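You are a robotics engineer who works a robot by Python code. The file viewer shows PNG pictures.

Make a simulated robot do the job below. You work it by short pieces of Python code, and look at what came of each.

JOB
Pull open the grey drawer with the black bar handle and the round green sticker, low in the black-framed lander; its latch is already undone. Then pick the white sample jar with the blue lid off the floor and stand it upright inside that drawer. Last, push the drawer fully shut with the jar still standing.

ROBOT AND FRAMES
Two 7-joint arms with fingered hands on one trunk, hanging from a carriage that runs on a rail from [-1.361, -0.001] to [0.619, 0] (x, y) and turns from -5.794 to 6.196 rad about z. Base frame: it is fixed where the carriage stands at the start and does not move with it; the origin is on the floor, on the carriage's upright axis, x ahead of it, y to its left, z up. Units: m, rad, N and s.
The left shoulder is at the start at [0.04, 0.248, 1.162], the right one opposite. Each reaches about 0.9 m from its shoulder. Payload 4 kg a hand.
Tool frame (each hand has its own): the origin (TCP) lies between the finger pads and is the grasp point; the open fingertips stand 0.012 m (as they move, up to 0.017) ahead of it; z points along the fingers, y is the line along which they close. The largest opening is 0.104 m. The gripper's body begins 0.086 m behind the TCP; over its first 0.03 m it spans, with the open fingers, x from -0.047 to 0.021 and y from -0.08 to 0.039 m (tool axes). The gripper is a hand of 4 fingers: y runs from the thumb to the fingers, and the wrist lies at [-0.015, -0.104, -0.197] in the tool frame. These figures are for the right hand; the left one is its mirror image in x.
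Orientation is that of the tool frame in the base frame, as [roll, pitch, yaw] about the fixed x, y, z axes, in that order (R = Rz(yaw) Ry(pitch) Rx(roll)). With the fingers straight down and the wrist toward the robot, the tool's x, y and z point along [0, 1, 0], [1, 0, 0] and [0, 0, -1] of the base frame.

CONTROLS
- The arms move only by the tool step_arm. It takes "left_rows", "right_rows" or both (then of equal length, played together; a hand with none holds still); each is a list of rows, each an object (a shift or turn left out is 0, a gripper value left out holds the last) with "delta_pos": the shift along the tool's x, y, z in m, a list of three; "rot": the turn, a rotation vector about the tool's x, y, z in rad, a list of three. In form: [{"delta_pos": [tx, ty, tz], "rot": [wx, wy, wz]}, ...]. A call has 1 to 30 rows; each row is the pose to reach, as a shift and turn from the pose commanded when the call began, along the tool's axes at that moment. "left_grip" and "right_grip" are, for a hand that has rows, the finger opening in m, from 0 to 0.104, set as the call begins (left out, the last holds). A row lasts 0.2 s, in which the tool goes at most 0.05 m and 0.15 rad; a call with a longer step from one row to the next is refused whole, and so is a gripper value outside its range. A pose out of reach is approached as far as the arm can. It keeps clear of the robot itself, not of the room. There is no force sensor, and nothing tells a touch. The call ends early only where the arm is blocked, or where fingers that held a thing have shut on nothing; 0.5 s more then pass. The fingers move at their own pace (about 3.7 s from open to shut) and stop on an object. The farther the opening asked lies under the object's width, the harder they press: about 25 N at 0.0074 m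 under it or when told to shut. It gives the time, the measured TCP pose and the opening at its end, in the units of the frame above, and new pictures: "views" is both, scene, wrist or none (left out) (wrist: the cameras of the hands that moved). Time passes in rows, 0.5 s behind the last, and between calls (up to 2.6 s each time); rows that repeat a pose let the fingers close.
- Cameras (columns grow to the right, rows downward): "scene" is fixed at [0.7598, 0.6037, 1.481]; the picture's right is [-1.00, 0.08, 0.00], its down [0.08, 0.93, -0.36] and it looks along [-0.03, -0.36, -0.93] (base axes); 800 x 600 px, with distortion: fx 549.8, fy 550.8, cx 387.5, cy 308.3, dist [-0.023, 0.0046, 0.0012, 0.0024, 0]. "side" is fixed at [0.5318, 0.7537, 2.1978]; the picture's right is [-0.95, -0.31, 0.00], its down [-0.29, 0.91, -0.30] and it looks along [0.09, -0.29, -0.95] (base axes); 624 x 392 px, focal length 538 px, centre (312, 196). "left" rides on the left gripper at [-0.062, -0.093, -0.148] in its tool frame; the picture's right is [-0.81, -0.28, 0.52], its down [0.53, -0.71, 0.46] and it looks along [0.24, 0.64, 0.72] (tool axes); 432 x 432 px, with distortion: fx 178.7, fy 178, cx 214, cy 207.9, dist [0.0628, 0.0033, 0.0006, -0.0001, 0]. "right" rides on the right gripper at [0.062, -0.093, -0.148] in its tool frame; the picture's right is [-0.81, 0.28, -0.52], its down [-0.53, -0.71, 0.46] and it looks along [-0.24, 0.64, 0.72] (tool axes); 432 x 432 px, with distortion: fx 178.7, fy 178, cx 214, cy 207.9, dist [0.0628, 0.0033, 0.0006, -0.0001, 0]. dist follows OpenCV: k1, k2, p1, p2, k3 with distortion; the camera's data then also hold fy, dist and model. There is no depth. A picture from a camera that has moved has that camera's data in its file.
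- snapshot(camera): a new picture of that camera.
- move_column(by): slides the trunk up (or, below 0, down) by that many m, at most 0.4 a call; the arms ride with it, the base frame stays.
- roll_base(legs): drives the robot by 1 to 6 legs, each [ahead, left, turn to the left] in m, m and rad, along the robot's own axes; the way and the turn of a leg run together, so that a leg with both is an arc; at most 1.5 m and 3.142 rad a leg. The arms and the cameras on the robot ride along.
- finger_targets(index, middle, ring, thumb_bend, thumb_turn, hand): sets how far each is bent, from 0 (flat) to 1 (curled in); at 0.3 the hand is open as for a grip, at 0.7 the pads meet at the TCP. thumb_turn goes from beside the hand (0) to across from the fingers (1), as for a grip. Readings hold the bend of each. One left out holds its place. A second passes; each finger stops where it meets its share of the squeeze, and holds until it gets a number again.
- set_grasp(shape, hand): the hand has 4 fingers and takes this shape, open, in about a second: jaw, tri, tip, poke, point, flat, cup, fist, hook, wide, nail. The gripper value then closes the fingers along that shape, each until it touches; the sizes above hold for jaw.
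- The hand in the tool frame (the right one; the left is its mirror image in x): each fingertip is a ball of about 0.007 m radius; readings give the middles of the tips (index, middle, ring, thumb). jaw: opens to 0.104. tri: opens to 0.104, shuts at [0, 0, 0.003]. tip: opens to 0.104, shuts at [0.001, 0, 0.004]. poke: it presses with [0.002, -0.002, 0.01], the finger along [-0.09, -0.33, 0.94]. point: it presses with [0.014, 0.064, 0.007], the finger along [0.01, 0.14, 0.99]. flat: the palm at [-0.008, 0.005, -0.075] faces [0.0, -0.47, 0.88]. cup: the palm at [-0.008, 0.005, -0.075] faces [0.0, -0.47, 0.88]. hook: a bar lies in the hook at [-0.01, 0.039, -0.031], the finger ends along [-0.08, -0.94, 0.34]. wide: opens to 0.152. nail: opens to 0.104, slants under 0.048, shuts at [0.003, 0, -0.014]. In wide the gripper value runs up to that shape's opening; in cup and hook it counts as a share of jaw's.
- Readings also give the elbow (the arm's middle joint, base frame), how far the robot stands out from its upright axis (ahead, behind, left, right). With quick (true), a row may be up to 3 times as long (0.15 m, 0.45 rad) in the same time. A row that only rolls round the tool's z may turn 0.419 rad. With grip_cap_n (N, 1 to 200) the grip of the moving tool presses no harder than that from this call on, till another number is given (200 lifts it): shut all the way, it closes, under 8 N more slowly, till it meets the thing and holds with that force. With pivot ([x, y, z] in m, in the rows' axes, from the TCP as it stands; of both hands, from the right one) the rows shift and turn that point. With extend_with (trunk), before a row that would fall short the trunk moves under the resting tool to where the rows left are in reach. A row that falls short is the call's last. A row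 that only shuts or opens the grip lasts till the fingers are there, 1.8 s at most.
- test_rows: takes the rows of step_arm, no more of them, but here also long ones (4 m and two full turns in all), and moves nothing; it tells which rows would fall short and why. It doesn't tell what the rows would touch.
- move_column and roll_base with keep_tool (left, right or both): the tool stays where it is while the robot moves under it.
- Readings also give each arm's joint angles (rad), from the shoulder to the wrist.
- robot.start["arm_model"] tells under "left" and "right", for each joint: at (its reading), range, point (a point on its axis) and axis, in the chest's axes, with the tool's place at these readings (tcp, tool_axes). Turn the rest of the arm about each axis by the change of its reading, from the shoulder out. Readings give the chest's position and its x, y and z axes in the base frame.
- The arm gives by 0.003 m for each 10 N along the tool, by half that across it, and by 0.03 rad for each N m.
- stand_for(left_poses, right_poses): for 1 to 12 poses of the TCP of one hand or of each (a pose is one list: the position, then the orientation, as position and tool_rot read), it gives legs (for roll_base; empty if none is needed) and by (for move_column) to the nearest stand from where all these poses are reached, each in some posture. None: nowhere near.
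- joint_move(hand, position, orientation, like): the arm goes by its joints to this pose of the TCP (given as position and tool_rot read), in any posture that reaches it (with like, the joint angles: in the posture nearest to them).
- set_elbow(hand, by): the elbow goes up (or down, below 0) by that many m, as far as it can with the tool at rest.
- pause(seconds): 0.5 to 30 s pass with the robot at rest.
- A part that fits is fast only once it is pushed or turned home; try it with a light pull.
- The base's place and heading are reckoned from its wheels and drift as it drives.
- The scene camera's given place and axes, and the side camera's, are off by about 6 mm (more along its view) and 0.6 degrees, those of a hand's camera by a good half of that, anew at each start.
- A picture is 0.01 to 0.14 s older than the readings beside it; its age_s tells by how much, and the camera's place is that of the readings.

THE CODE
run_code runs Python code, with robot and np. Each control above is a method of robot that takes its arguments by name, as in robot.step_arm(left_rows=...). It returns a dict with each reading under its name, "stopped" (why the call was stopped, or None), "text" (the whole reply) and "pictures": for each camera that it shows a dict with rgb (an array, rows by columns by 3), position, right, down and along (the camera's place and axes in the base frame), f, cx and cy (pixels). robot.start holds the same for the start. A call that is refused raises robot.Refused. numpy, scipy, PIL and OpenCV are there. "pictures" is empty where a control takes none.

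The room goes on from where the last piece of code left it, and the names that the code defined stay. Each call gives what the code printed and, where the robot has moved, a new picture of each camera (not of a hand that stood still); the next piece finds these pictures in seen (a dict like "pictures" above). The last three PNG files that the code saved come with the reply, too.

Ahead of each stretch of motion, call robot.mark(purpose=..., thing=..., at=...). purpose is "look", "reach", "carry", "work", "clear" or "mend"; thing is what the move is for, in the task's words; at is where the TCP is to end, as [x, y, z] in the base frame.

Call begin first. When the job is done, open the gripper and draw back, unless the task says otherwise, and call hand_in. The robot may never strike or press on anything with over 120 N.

Request:
begin()

```text
The code runs in /workdir/runs/start0.
t: 0.0
left_position: [0.3657, 0.2815, 0.8085]
left_tool_rot: [-3.141, 0.001, 1.57]
left_gripper_width: 0.1038
left_shape: jaw
left_bend: [0.3, 0.3, 0.3, 0.3, 0.97]
left_fingertips: [[-0.0057, 0.0575, 0.0036], [0.0108, 0.059, 0.0039], [0.0284, 0.0598, -0.0003], [0.0001, -0.0594, 0.0012]]
left_joint angles: [-0.452, 0.536, 0.065, 2.494, 0.3, -1.356, 0.393]
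left_elbow: [-0.0548, 0.4151, 0.8993]
right_position: [0.3869, -0.0364, 0.785]
right_tool_rot: [3.142, -0.001, 1.57]
right_gripper_width: 0.1036
right_shape: jaw
right_bend: [0.3, 0.3, 0.3, 0.3, 0.97]
right_fingertips: [[0.0053, 0.058, 0.0037], [-0.0119, 0.0592, 0.0031], [-0.0293, 0.0588, -0.0001], [0.0009, -0.0587, 0.0023]]
right_joint angles: [-0.161, -0.01, -0.63, 2.204, -0.447, -1.513, 0.489]
right_elbow: [0.0135, -0.2253, 0.8373]
trunk travel left (down, up): [-0.284, 0.479]
robot x, y, heading: [-0.001, -0.0018, 0.0]
stands out: [0.463, 0.128, 0.491, 0.316]
chest position: [-0.0, 0.0004, 1.162]
chest axes: [[1.0, 0.0, 0.0], [0.0, 1.0, 0.0], [0.0, 0.0, 1.0]]
at 0 s; pictures: scene, right, left, side
```

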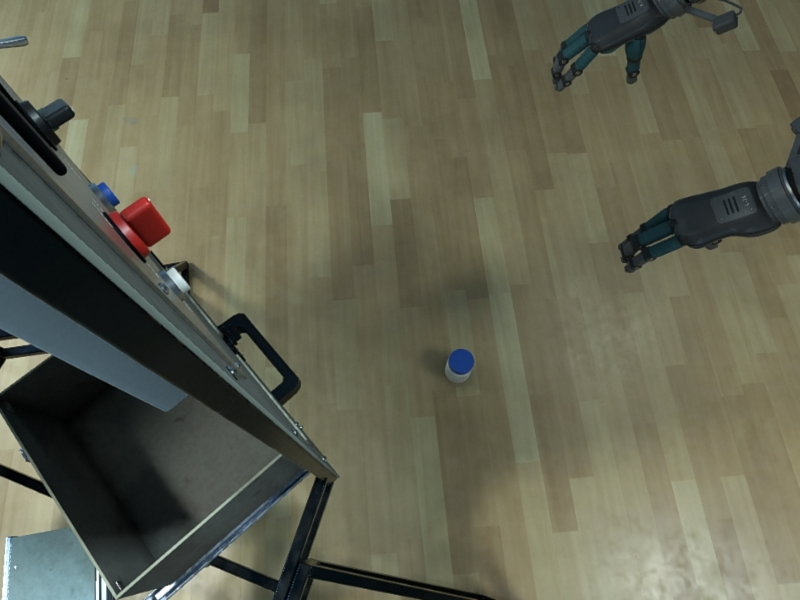

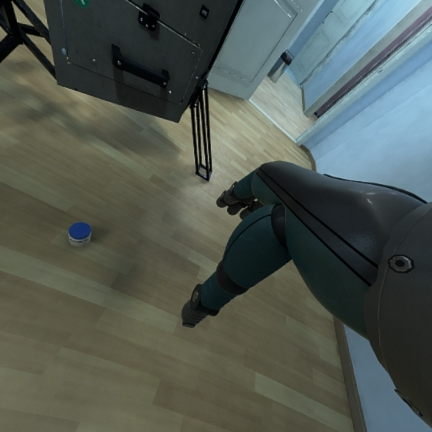

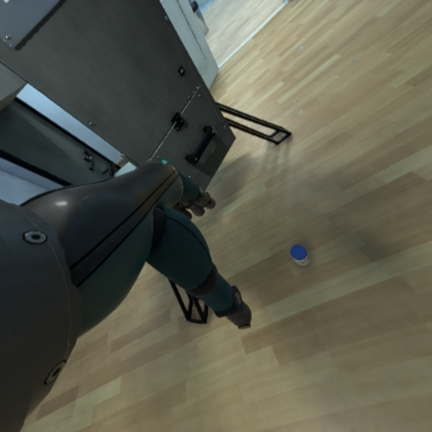

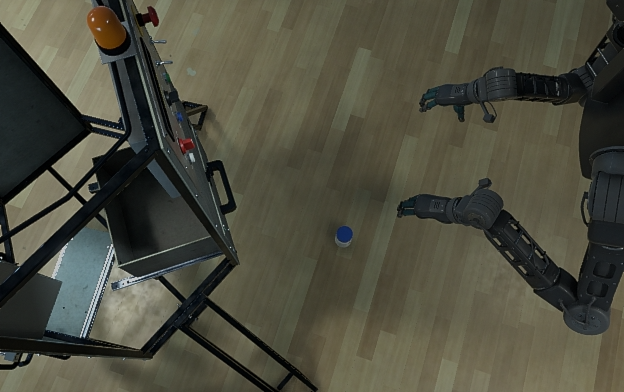

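```python
import json
s=robot.start
print(s.keys())
print(s['arm_model'])
for k,p in s['pictures'].items():
    print(k,{a:(b if a!='rgb' else b.shape) for a,b in p.items()})
from PIL import Image
import os
print(os.getcwd(), os.listdir('.'))
def crop(p,box,sc,name):
    im=Image.fromarray(p['rgb']).crop(box)
    im=im.resize((im.width*sc,im.height*sc),Image.BICUBIC)
    im.save(name)
P0=s['pictures']
crop(P0['scene'],(0,250,400,600),3,'a.png')
crop(P0['right'],(20,0,240,260),4,'b.png')
crop(P0['side'],(80,100,380,320),4,'c.png')
```

```text
dict_keys(['stopped', 'text', 't', 'left_position', 'left_tool_rot', 'left_gripper_width', 'left_shape', 'left_bend', 'left_fingertips', 'left_joint angles', 'left_elbow', 'right_position', 'right_tool_rot', 'right_gripper_width', 'right_shape', 'right_bend', 'right_fingertips', 'right_joint angles', 'right_elbow', 'trunk travel left (down, up)', 'robot x, y, heading', 'stands out', 'chest position', 'chest axes', 'pictures', 'arm_model'])
{'left': {'at': [-0.45204, 0.53599, 0.0644, 2.49495, 0.30089, -1.3556, 0.39305], 'range': [[-1.15192, 2.96706], [-0.40143, 2.56563], [-2.56563, 2.56563], [0.03491, 2.51327], [-2.86234, 2.86234], [-2.00713, 2.00713], [-3.00197, 3.00197]], 'point': [[0.04, 0.1765, 0.0], [0.04, 0.2483, 0.0], [0.0034, 0.298, -0.0753], [-0.0538, 0.4157, -0.2634], [0.0571, 0.3844, -0.2458], [0.2601, 0.295, -0.1568], [0.2932, 0.295, -0.2007]], 'axis': [[0.0, -1.0, 0.0], [0.8996, 0.0, -0.4368], [0.3755, -0.5108, 0.7734], [-0.1647, -0.8579, -0.4866], [-0.8492, 0.3743, -0.3724], [-0.306, -0.9237, -0.2305], [-0.6018, 0.0, 0.7987]], 'slides': [False, False, False, False, False, False, False], 'tcp': [0.3646, 0.28, -0.3541], 'tool_axes': [[0.0, 1.0, 0.0], [1.0, 0.0, -0.0001], [-0.0001, 0.0, -1.0]]}, 'right': {'at': [-0.16127,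 -0.0103, -0.62989, 2.20418, -0.44628, -1.5132, 0.48852], 'range': [[-1.15192, 2.96706], [-0.40143, 2.56563], [-2.56563, 2.56563], [0.03491, 2.51327], [-2.86234, 2.86234], [-2.00713, 2.00713], [-3.00197, 3.00197]], 'point': [[0.04, -0.1765, 0.0], [0.04, -0.2483, 0.0], [0.0244, -0.2473, -0.0961], [0.0125, -0.2268, -0.324], [0.1061, -0.1631, -0.2963], [0.2827, -0.0511, -0.1805], [0.3158, -0.051, -0.2244]], 'axis': [[0.0, -1.0, 0.0], [-0.987, 0.0, 0.1605], [-0.1605, 0.0104, -0.987], [0.5801, -0.808, -0.1028], [0.7387, 0.4687, 0.4844], [0.3752, -0.883, 0.2822], [0.6015, 0.0003, -0.7989]], 'slides': [False, False, False, False, False, False, False], 'tcp': [0.3871, -0.036, -0.3778], 'tool_axes': [[-0.0003, 1.0, 0.0001], [1.0, 0.0003, -0.0004], [-0.0004, 0.0001, -1.0]]}}
scene {'position': array([0.7598, 0.6037, 1.481 ]), 'right': array([-0.9965,  0.0834,  0.    ]), 'down': array([ 0.0777,  0.928 , -0.3643]), 'along': array([-0.0304, -0.363 , -0.9313]), 'f': 549.8, 'cx': 387.5, 'cy': 308.3, 'fy': 550.8, 'dist': array([-0.023 ,  0.0046,  0.0012,  0.0024,  0.    ]), 'model': 'radial', 'age_s': 0.051, 'rgb': (600, 800, 3)}
right {'position': array([0.2936, 0.0253, 0.9303]), 'right': array([ 0.2732, -0.8105,  0.5181]), 'down': array([-0.713 , -0.5322, -0.4566]), 'along': array([ 0.6458, -0.2447, -0.7232]), 'f': 178.7, 'cx': 214.0, 'cy': 207.9, 'fy': 178.0, 'dist': array([ 0.0628,  0.0033,  0.0006, -0.0001,  0.    ]), 'model': 'radial', 'age_s': 0.031, 'rgb': (432, 432, 3)}
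left {'position': array([0.2721, 0.2167, 0.9565]), 'right': array([-0.2754, -0.8108, -0.5166]), 'down': array([-0.7144,  0.5322, -0.4543]), 'along': array([ 0.6432,  0.2439, -0.7258]), 'f': 178.7, 'cx': 214.0, 'cy': 207.9, 'fy': 178.0, 'dist': array([ 0.0628,  0.0033,  0.0006, -0.0001,  0.    ]), 'model': 'radial', 'age_s': 0.026, 'rgb': (432, 432, 3)}
side {'position': array([0.5318, 0.7537, 2.1978]), 'right': array([-0.9512, -0.3087,  0.    ]), 'down': array([-0.2943,  0.9068, -0.3019]), 'along': array([ 0.0932, -0.2871, -0.9534]), 'f': 538.5, 'cx': 312.0, 'cy': 196.0, 'age_s': 0.082, 'rgb': (392, 624, 3)}
/workdir/runs/start0 ['now.json', '.link', '.new', '.mark', '.shown', 'printed.txt', 'pics']
at 0 s; pictures: a.png, b.png, c.png
```

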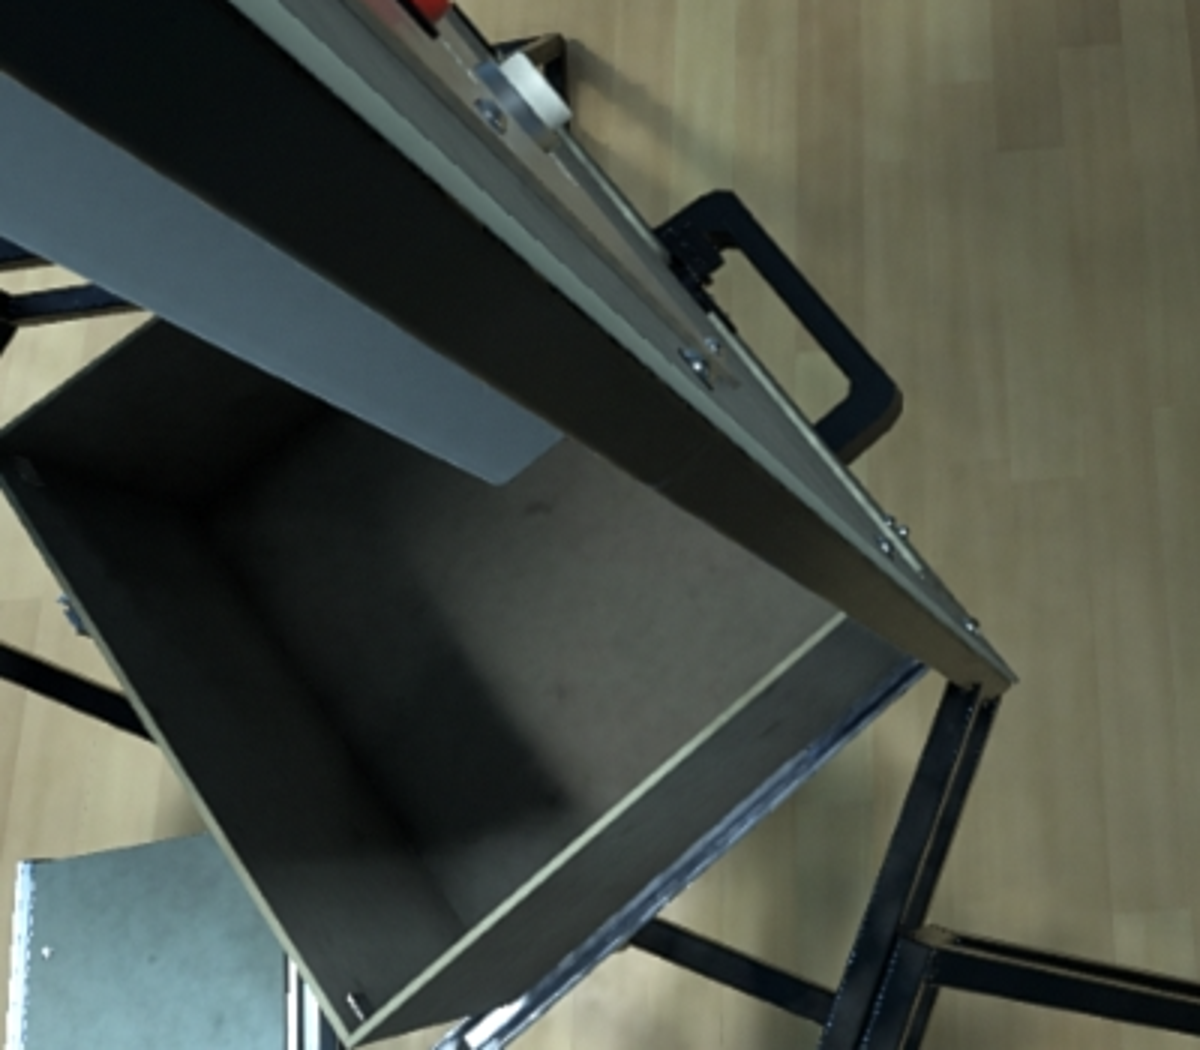

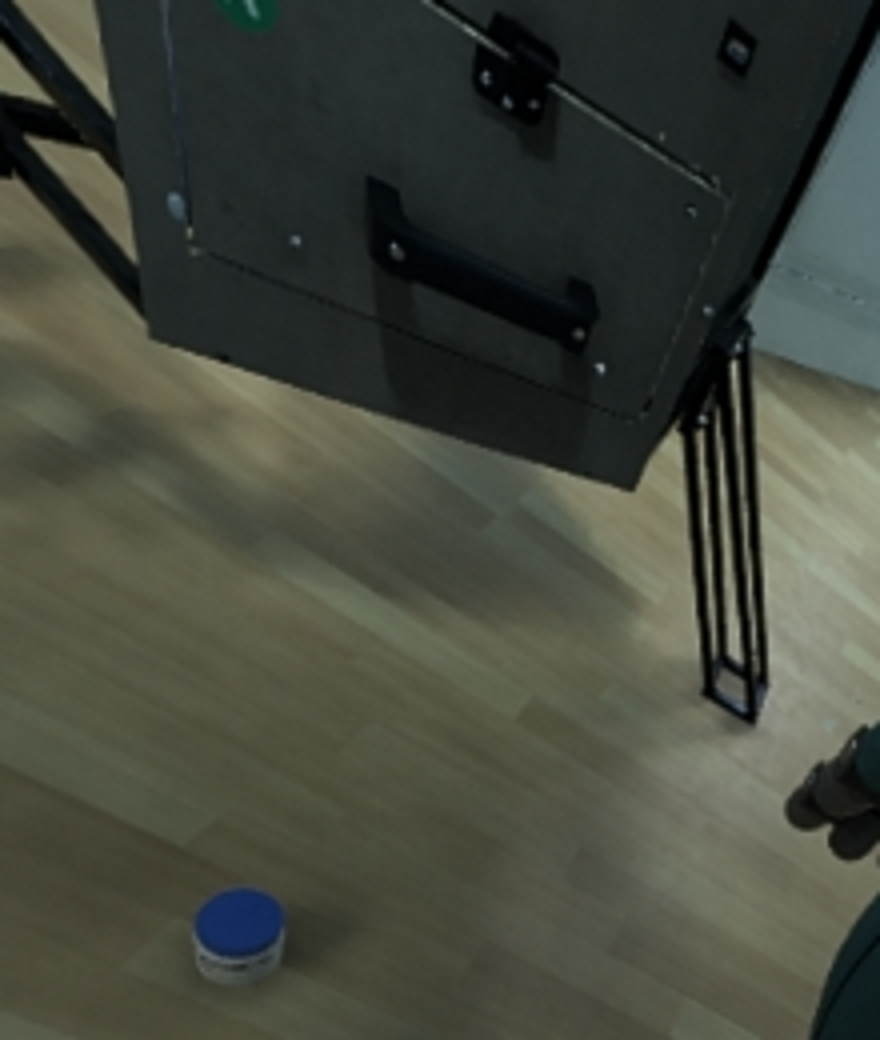

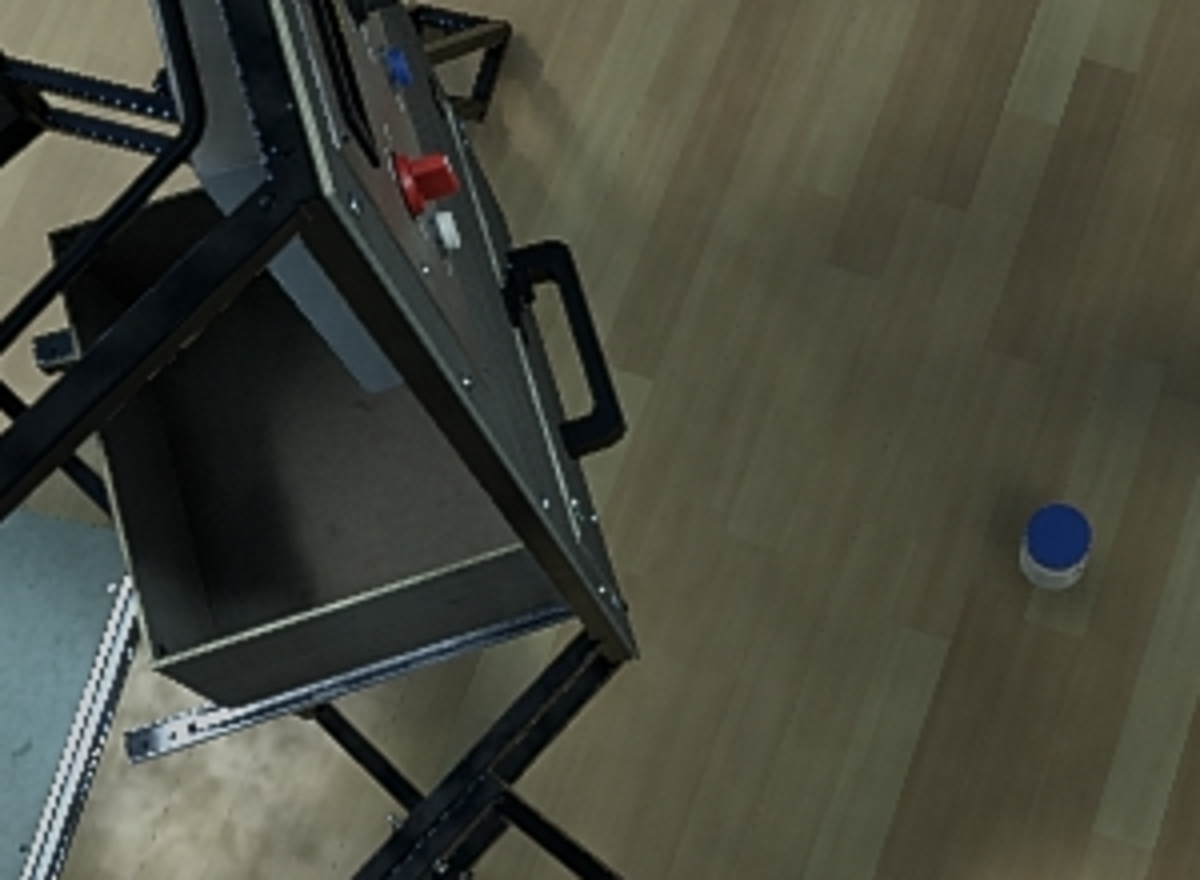

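```python
import cv2
from scipy.spatial.transform import Rotation as Rot
from scipy.optimize import least_squares
np.set_printoptions(precision=4,suppress=True)
def KD(p):
    K=np.array([[p['f'],0,p['cx']],[0,p.get('fy',p['f']),p['cy']],[0,0,1.]])
    return K,np.array(p.get('dist',np.zeros(5)),float)
def Rc(p): return np.array([p['right'],p['down'],p['along']]).T
def ray(p,uv):
    K,D=KD(p)
    x=cv2.undistortPointsIter(np.array([[uv]],float),K,D,None,None,(3,100,1e-9))[0,0]
    d=Rc(p)@np.array([x[0],x[1],1.]); return np.array(p['position']),d/np.linalg.norm(d)
def proj(p,X):
    K,D=KD(p); X=np.atleast_2d(X)
    Xc=(X-p['position'])@np.linalg.inv(Rc(p)).T
    return cv2.projectPoints(Xc,np.zeros(3),np.zeros(3),K,D)[0][:,0]
def tri(obs):
    A=np.zeros((3,3));b=np.zeros(3)
    for p,uv in obs:
        o,d=ray(p,uv);M=np.eye(3)-np.outer(d,d);A+=M;b+=M@o
    X=np.linalg.solve(A,b)
    return X,[np.round(proj(p,X)[0]-uv,1) for p,uv in obs]
def onz(p,uv,z):
    o,d=ray(p,uv);return o+d*(z-o[2])/d[2]
from PIL import ImageDraw
def gcrop(p,box,sc,name=None,gam=1.0,step=10,pts=None,grid=True):
    a=p['rgb'].astype(float)/255
    a=(a**gam*255).clip(0,255).astype(np.uint8)
    im=Image.fromarray(a).crop(box)
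    im=im.resize((im.width*sc,im.height*sc),Image.BICUBIC)
    d=ImageDraw.Draw(im)
    if grid:
      for x in range((box[0]//step+1)*step,box[2],step):
        X=(x-box[0]+.5)*sc; d.line([(X,0),(X,8)],fill='yellow'); d.text((X+2,8),str(x),fill='yellow')
        for y in range((box[1]//step+1)*step,box[3],step):
            Y=(y-box[1]+.5)*sc; d.ellipse([X-1,Y-1,X+1,Y+1],fill='yellow')
      for y in range((box[1]//step+1)*step,box[3],step):
        Y=(y-box[1]+.5)*sc; d.line([(0,Y),(8,Y)],fill='yellow'); d.text((10,Y-4),str(y),fill='yellow')
    if pts is not None:
        for u in proj(p,np.array(pts)):
            X=(u[0]-box[0]+.5)*sc;Y=(u[1]-box[1]+.5)*sc
            d.ellipse([X-2.5,Y-2.5,X+2.5,Y+2.5],fill='red')
    if name: im.save(name)
    return im
def mont(ims,name):
    W=sum(i.width for i in ims);H=max(i.height for i in ims)
    o=Image.new('RGB',(W,H));x=0
    for i in ims:o.paste(i,(x,0));x+=i.width
    o.save(name)
mont([gcrop(P0['scene'],(205,300,315,420),7,gam=.6),gcrop(P0['side'],(190,150,250,225),11,gam=.6)],'a.png')
mont([gcrop(P0['right'],(100,30,180,100),10,gam=.6),gcrop(P0['left'],(160,105,230,180),10,gam=.6)],'b.png')
mont([gcrop(P0['scene'],(440,340,480,390),10),gcrop(P0['side'],(325,215,365,260),10),gcrop(P0['right'],(60,212,100,257),10),gcrop(P0['left'],(280,232,320,277),10)],'c.png')
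```

```text
at 0 s; pictures: a.png, b.png, c.png
```

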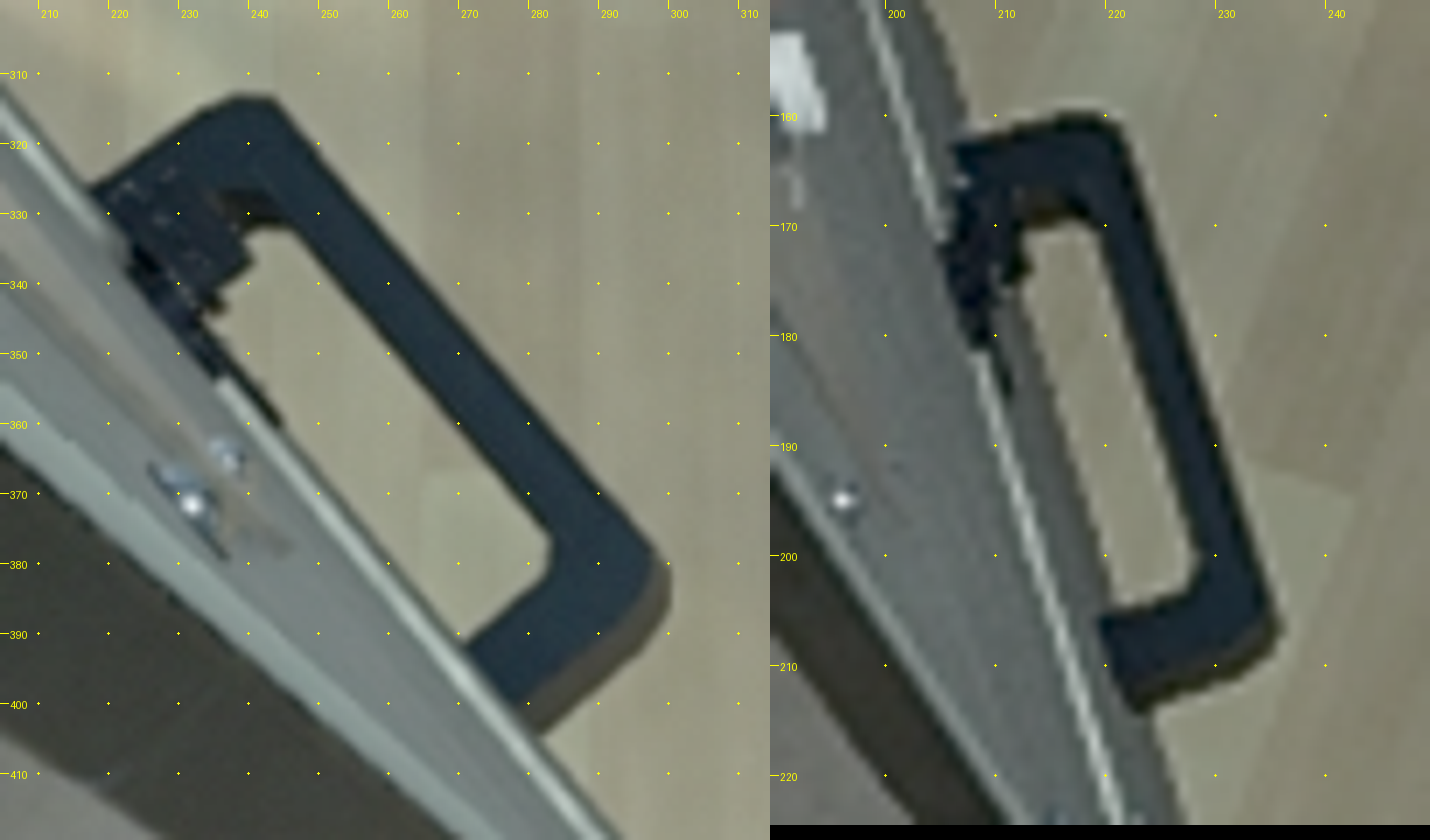

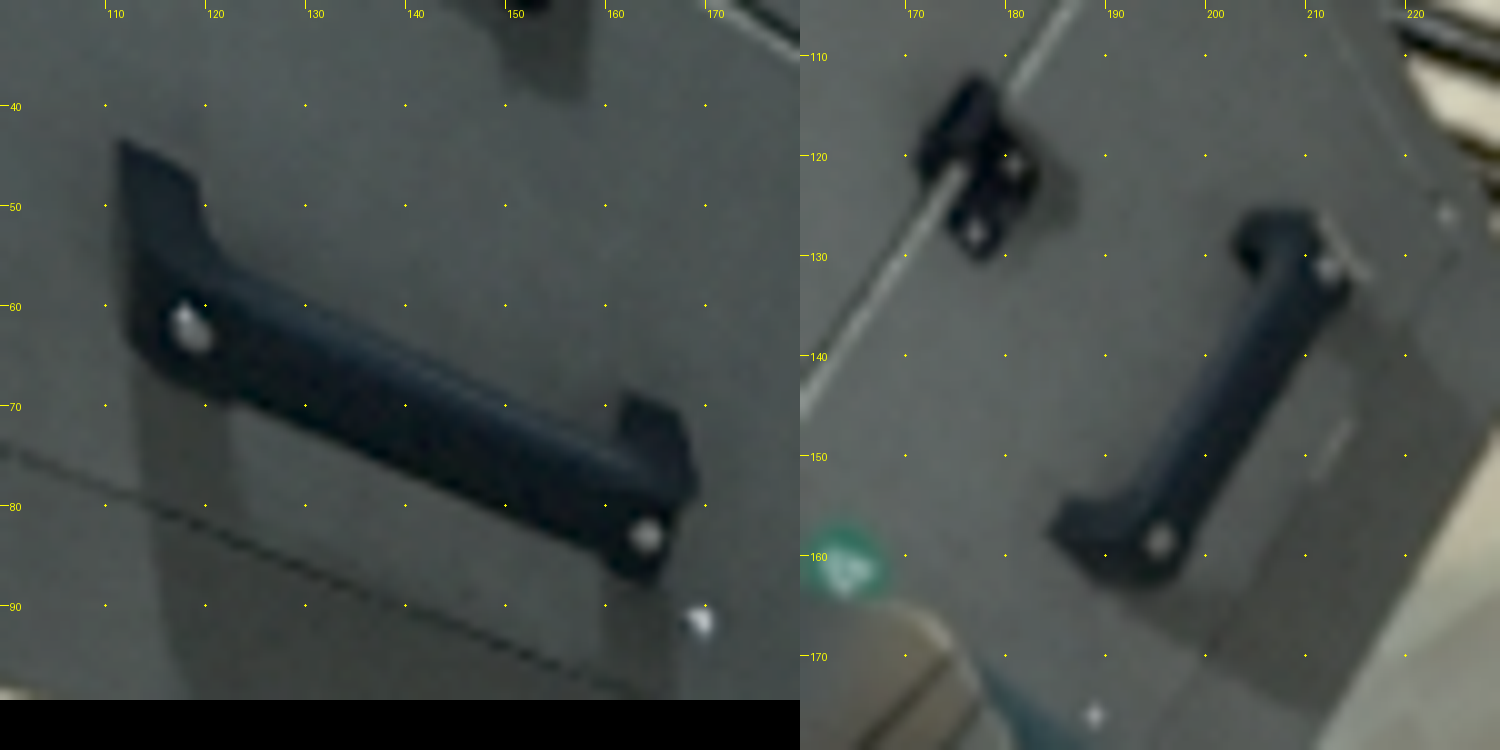

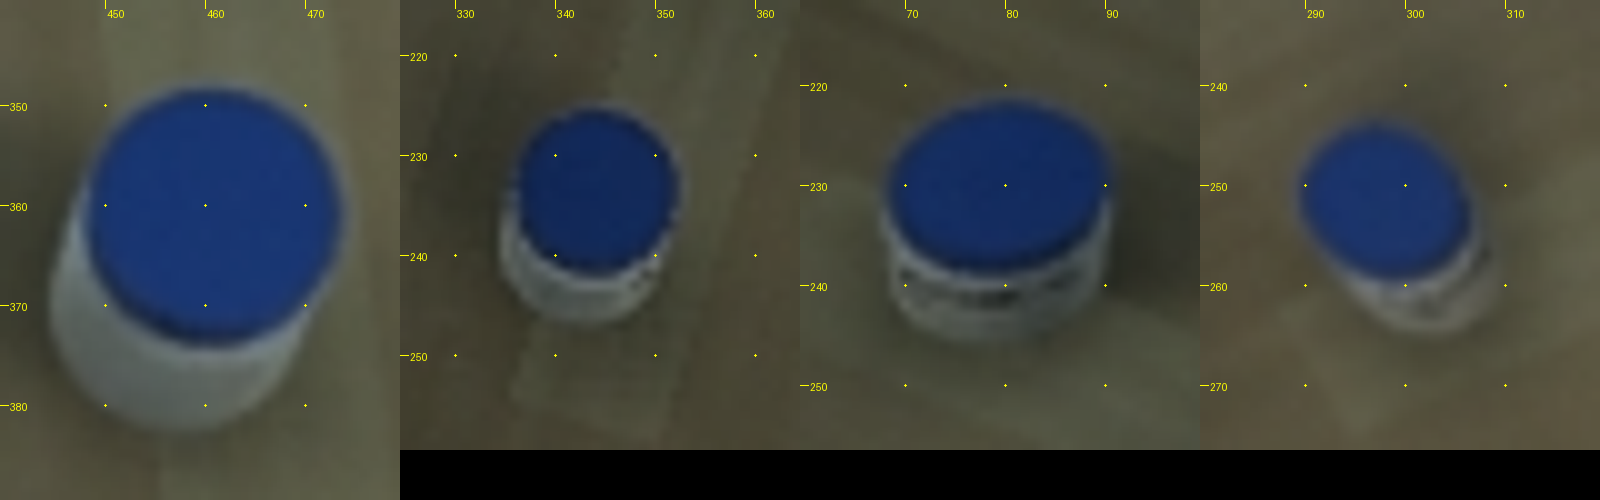

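```python
S,D_,Rr,L=P0['scene'],P0['side'],P0['right'],P0['left']
print('lid',tri([(S,(460.8,360.5)),(D_,(344.2,233.2)),(Rr,(79.4,229.4)),(L,(297.5,251.2))]))
print('screw L',tri([(Rr,(118.6,62.3)),(L,(195.5,158.6))]))
print('screw R',tri([(Rr,(164.2,83)),(L,(212.3,131.2))]))
print('top corner L',tri([(S,(292,381)),(D_,(232.5,205)),(Rr,(117.5,56.5)),(L,(192.5,155.5))]))
print('top corner R',tri([(S,(241,321)),(D_,(218.5,164)),(Rr,(165,77.5)),(L,(209,128.5))]))
print('panel bottom corner L',tri([(S,(339,477)),(D_,(239,263.5)),(Rr,(57,84))]))
print('drawer rear L',tri([(S,(116.5,597)),(D_,(119,266))]))
print('drawer rear R',tri([(S,(-3,397)),(D_,(92.5,158.5))]))
gcrop(Rr,(40,0,240,130),7,'a.png',gam=.6)
gcrop(L,(100,50,260,210),7,'b.png',gam=.6)
gcrop(D_,(80,120,260,300),7,'c.png',gam=.6)
```

```text
lid (array([0.5513, 0.2257, 0.1057]), [array([-5.2, -0.4]), array([ 4. , -0.4]), array([-0. ,  0.8]), array([-2.8,  0.2])])
screw L (array([0.8695, 0.3404, 0.5838]), [array([-0.6,  1.1]), array([-0.5, -0.8])])
screw R (array([0.9489, 0.2339, 0.5842]), [array([-0.5,  0.8]), array([-0.4, -0.7])])
top corner L (array([0.912 , 0.3636, 0.5722]), [array([-5.9, -1.6]), array([ 3. , -1.1]), array([1. , 1.9]), array([-2.5,  2. ])])
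top corner R (array([1.0004, 0.2499, 0.5736]), [array([-6.2, -0.8]), array([ 3.5, -0.4]), array([0.2, 1.8]), array([-2.1,  1. ])])
panel bottom corner L (array([0.8572, 0.5134, 0.3899]), [array([-6.2,  0.2]), array([3.5, 1.1]), array([-0.4, -0.6])])
drawer rear L (array([1.1389, 0.6653, 0.6589]), [array([-4.9, -1.3]), array([1.8, 1.5])])
drawer rear R (array([1.4103, 0.3559, 0.5632]), [array([-0.7,  2.6]), array([ 0.7, -1.1])])
at 0 s; pictures: a.png, b.png, c.png
```

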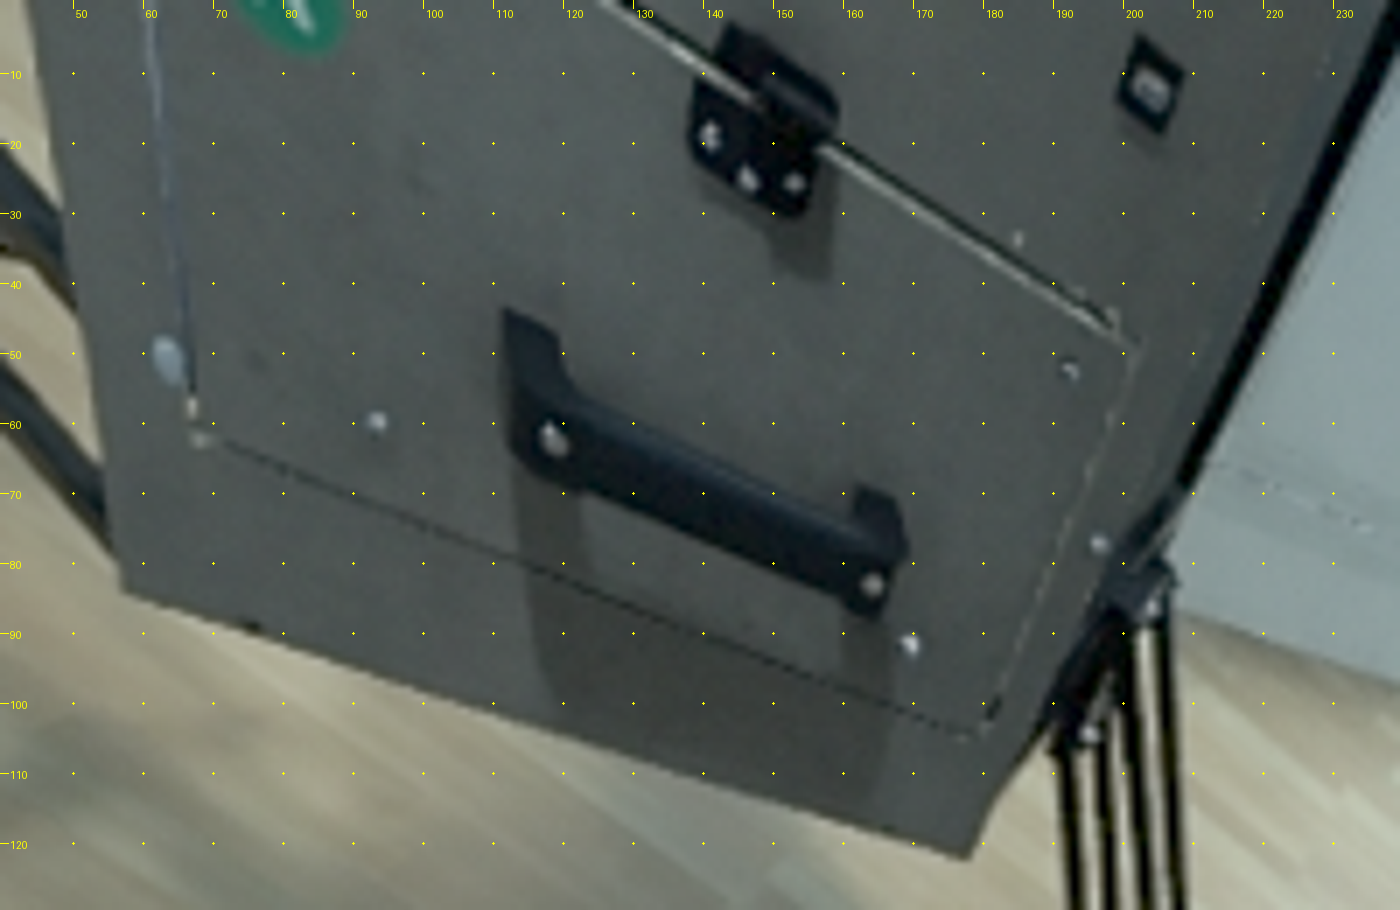

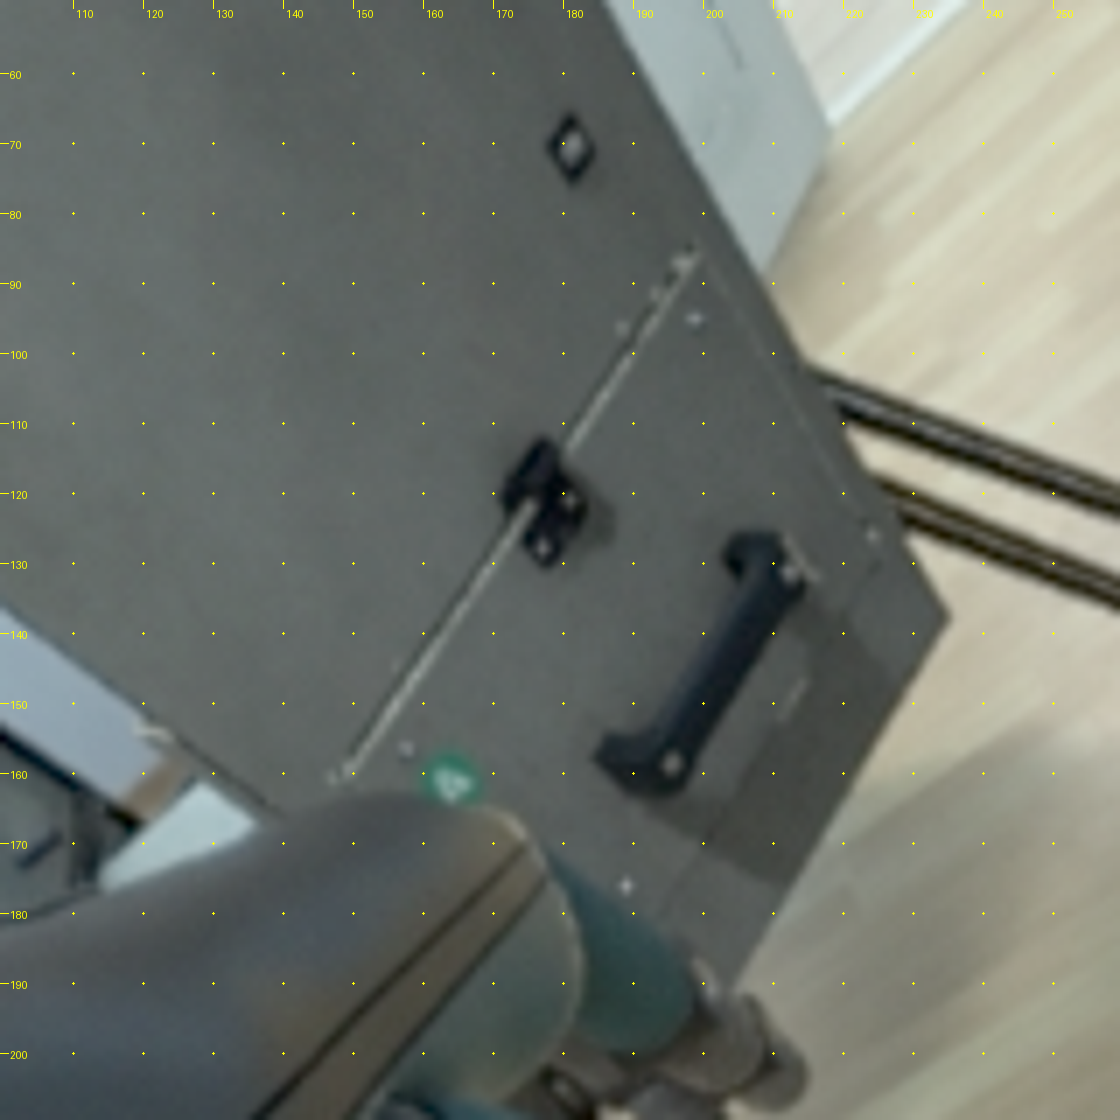

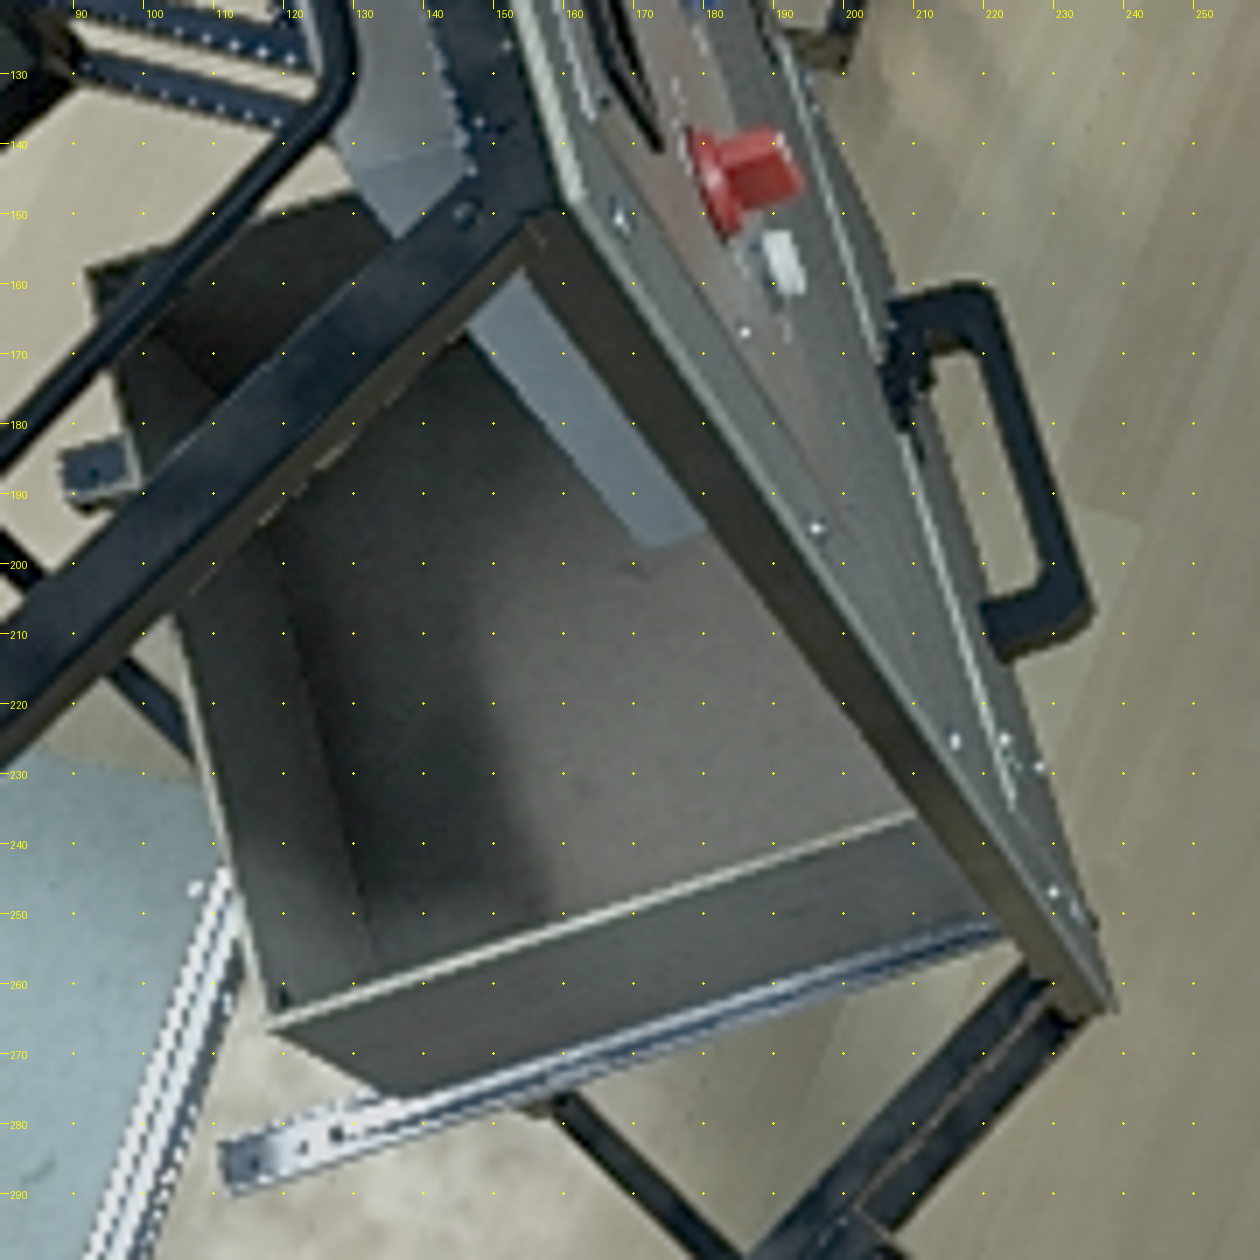

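```python
def Rt(rpy): return Rot.from_euler('xyz',rpy).as_matrix()
def tips(r,h): return np.array(r[h+'_position'])+np.array(r[h+'_fingertips'])@Rt(r[h+'_tool_rot']).T
T=np.vstack([tips(s,'left'),tips(s,'right')])
print(proj(S,T));print(proj(D_,T))
mont([gcrop(S,(605,215,675,285),10,gam=.6,pts=T),gcrop(S,(540,30,650,100),10,gam=.6,pts=T)],'a.png')
mont([gcrop(D_,(390,190,430,225),16,gam=.6,pts=T),gcrop(D_,(412,85,472,128),16,gam=.6,pts=T)],'b.png')
def ortho(p,x0,x1,y0,y1,res,z=0):
    xs=np.arange(x0,x1,res);ys=np.arange(y0,y1,res)
    X,Y=np.meshgrid(xs,ys);Pn=np.c_[X.ravel(),Y.ravel(),np.full(X.size,z)]
    uv=proj(p,Pn).astype(np.float32)
    bad=((Pn-p['position'])@p['along'])<0.1; uv[bad]=-10
    uv=uv.reshape(*X.shape,2)
    return cv2.remap(p['rgb'],uv[...,0],uv[...,1],cv2.INTER_CUBIC)
O={k:ortho(P0[k],-0.2,1.6,-1.0,1.0,0.004) for k in P0}
Image.fromarray(np.vstack([np.hstack([O['scene'],O['side']]),np.hstack([O['left'],O['right']])])).resize((1350,1500)).save('c.png')
```

```text
[[610.4064 247.4406]
 [612.0274 258.3121]
 [615.6332 268.6241]
 [694.7786 244.3574]
 [547.8531  87.9588]
 [545.218   79.5946]
 [543.963   69.9901]
 [617.8027  80.9785]]
[[404.8461 203.0292]
 [402.6963 208.4736]
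 [400.9405 213.9521]
 [446.7034 217.6868]
 [423.6252 107.1811]
 [424.7383 101.9124]
 [426.5726  96.3416]
 [463.2743 116.9314]]
at 0 s; pictures: a.png, b.png, c.png
```

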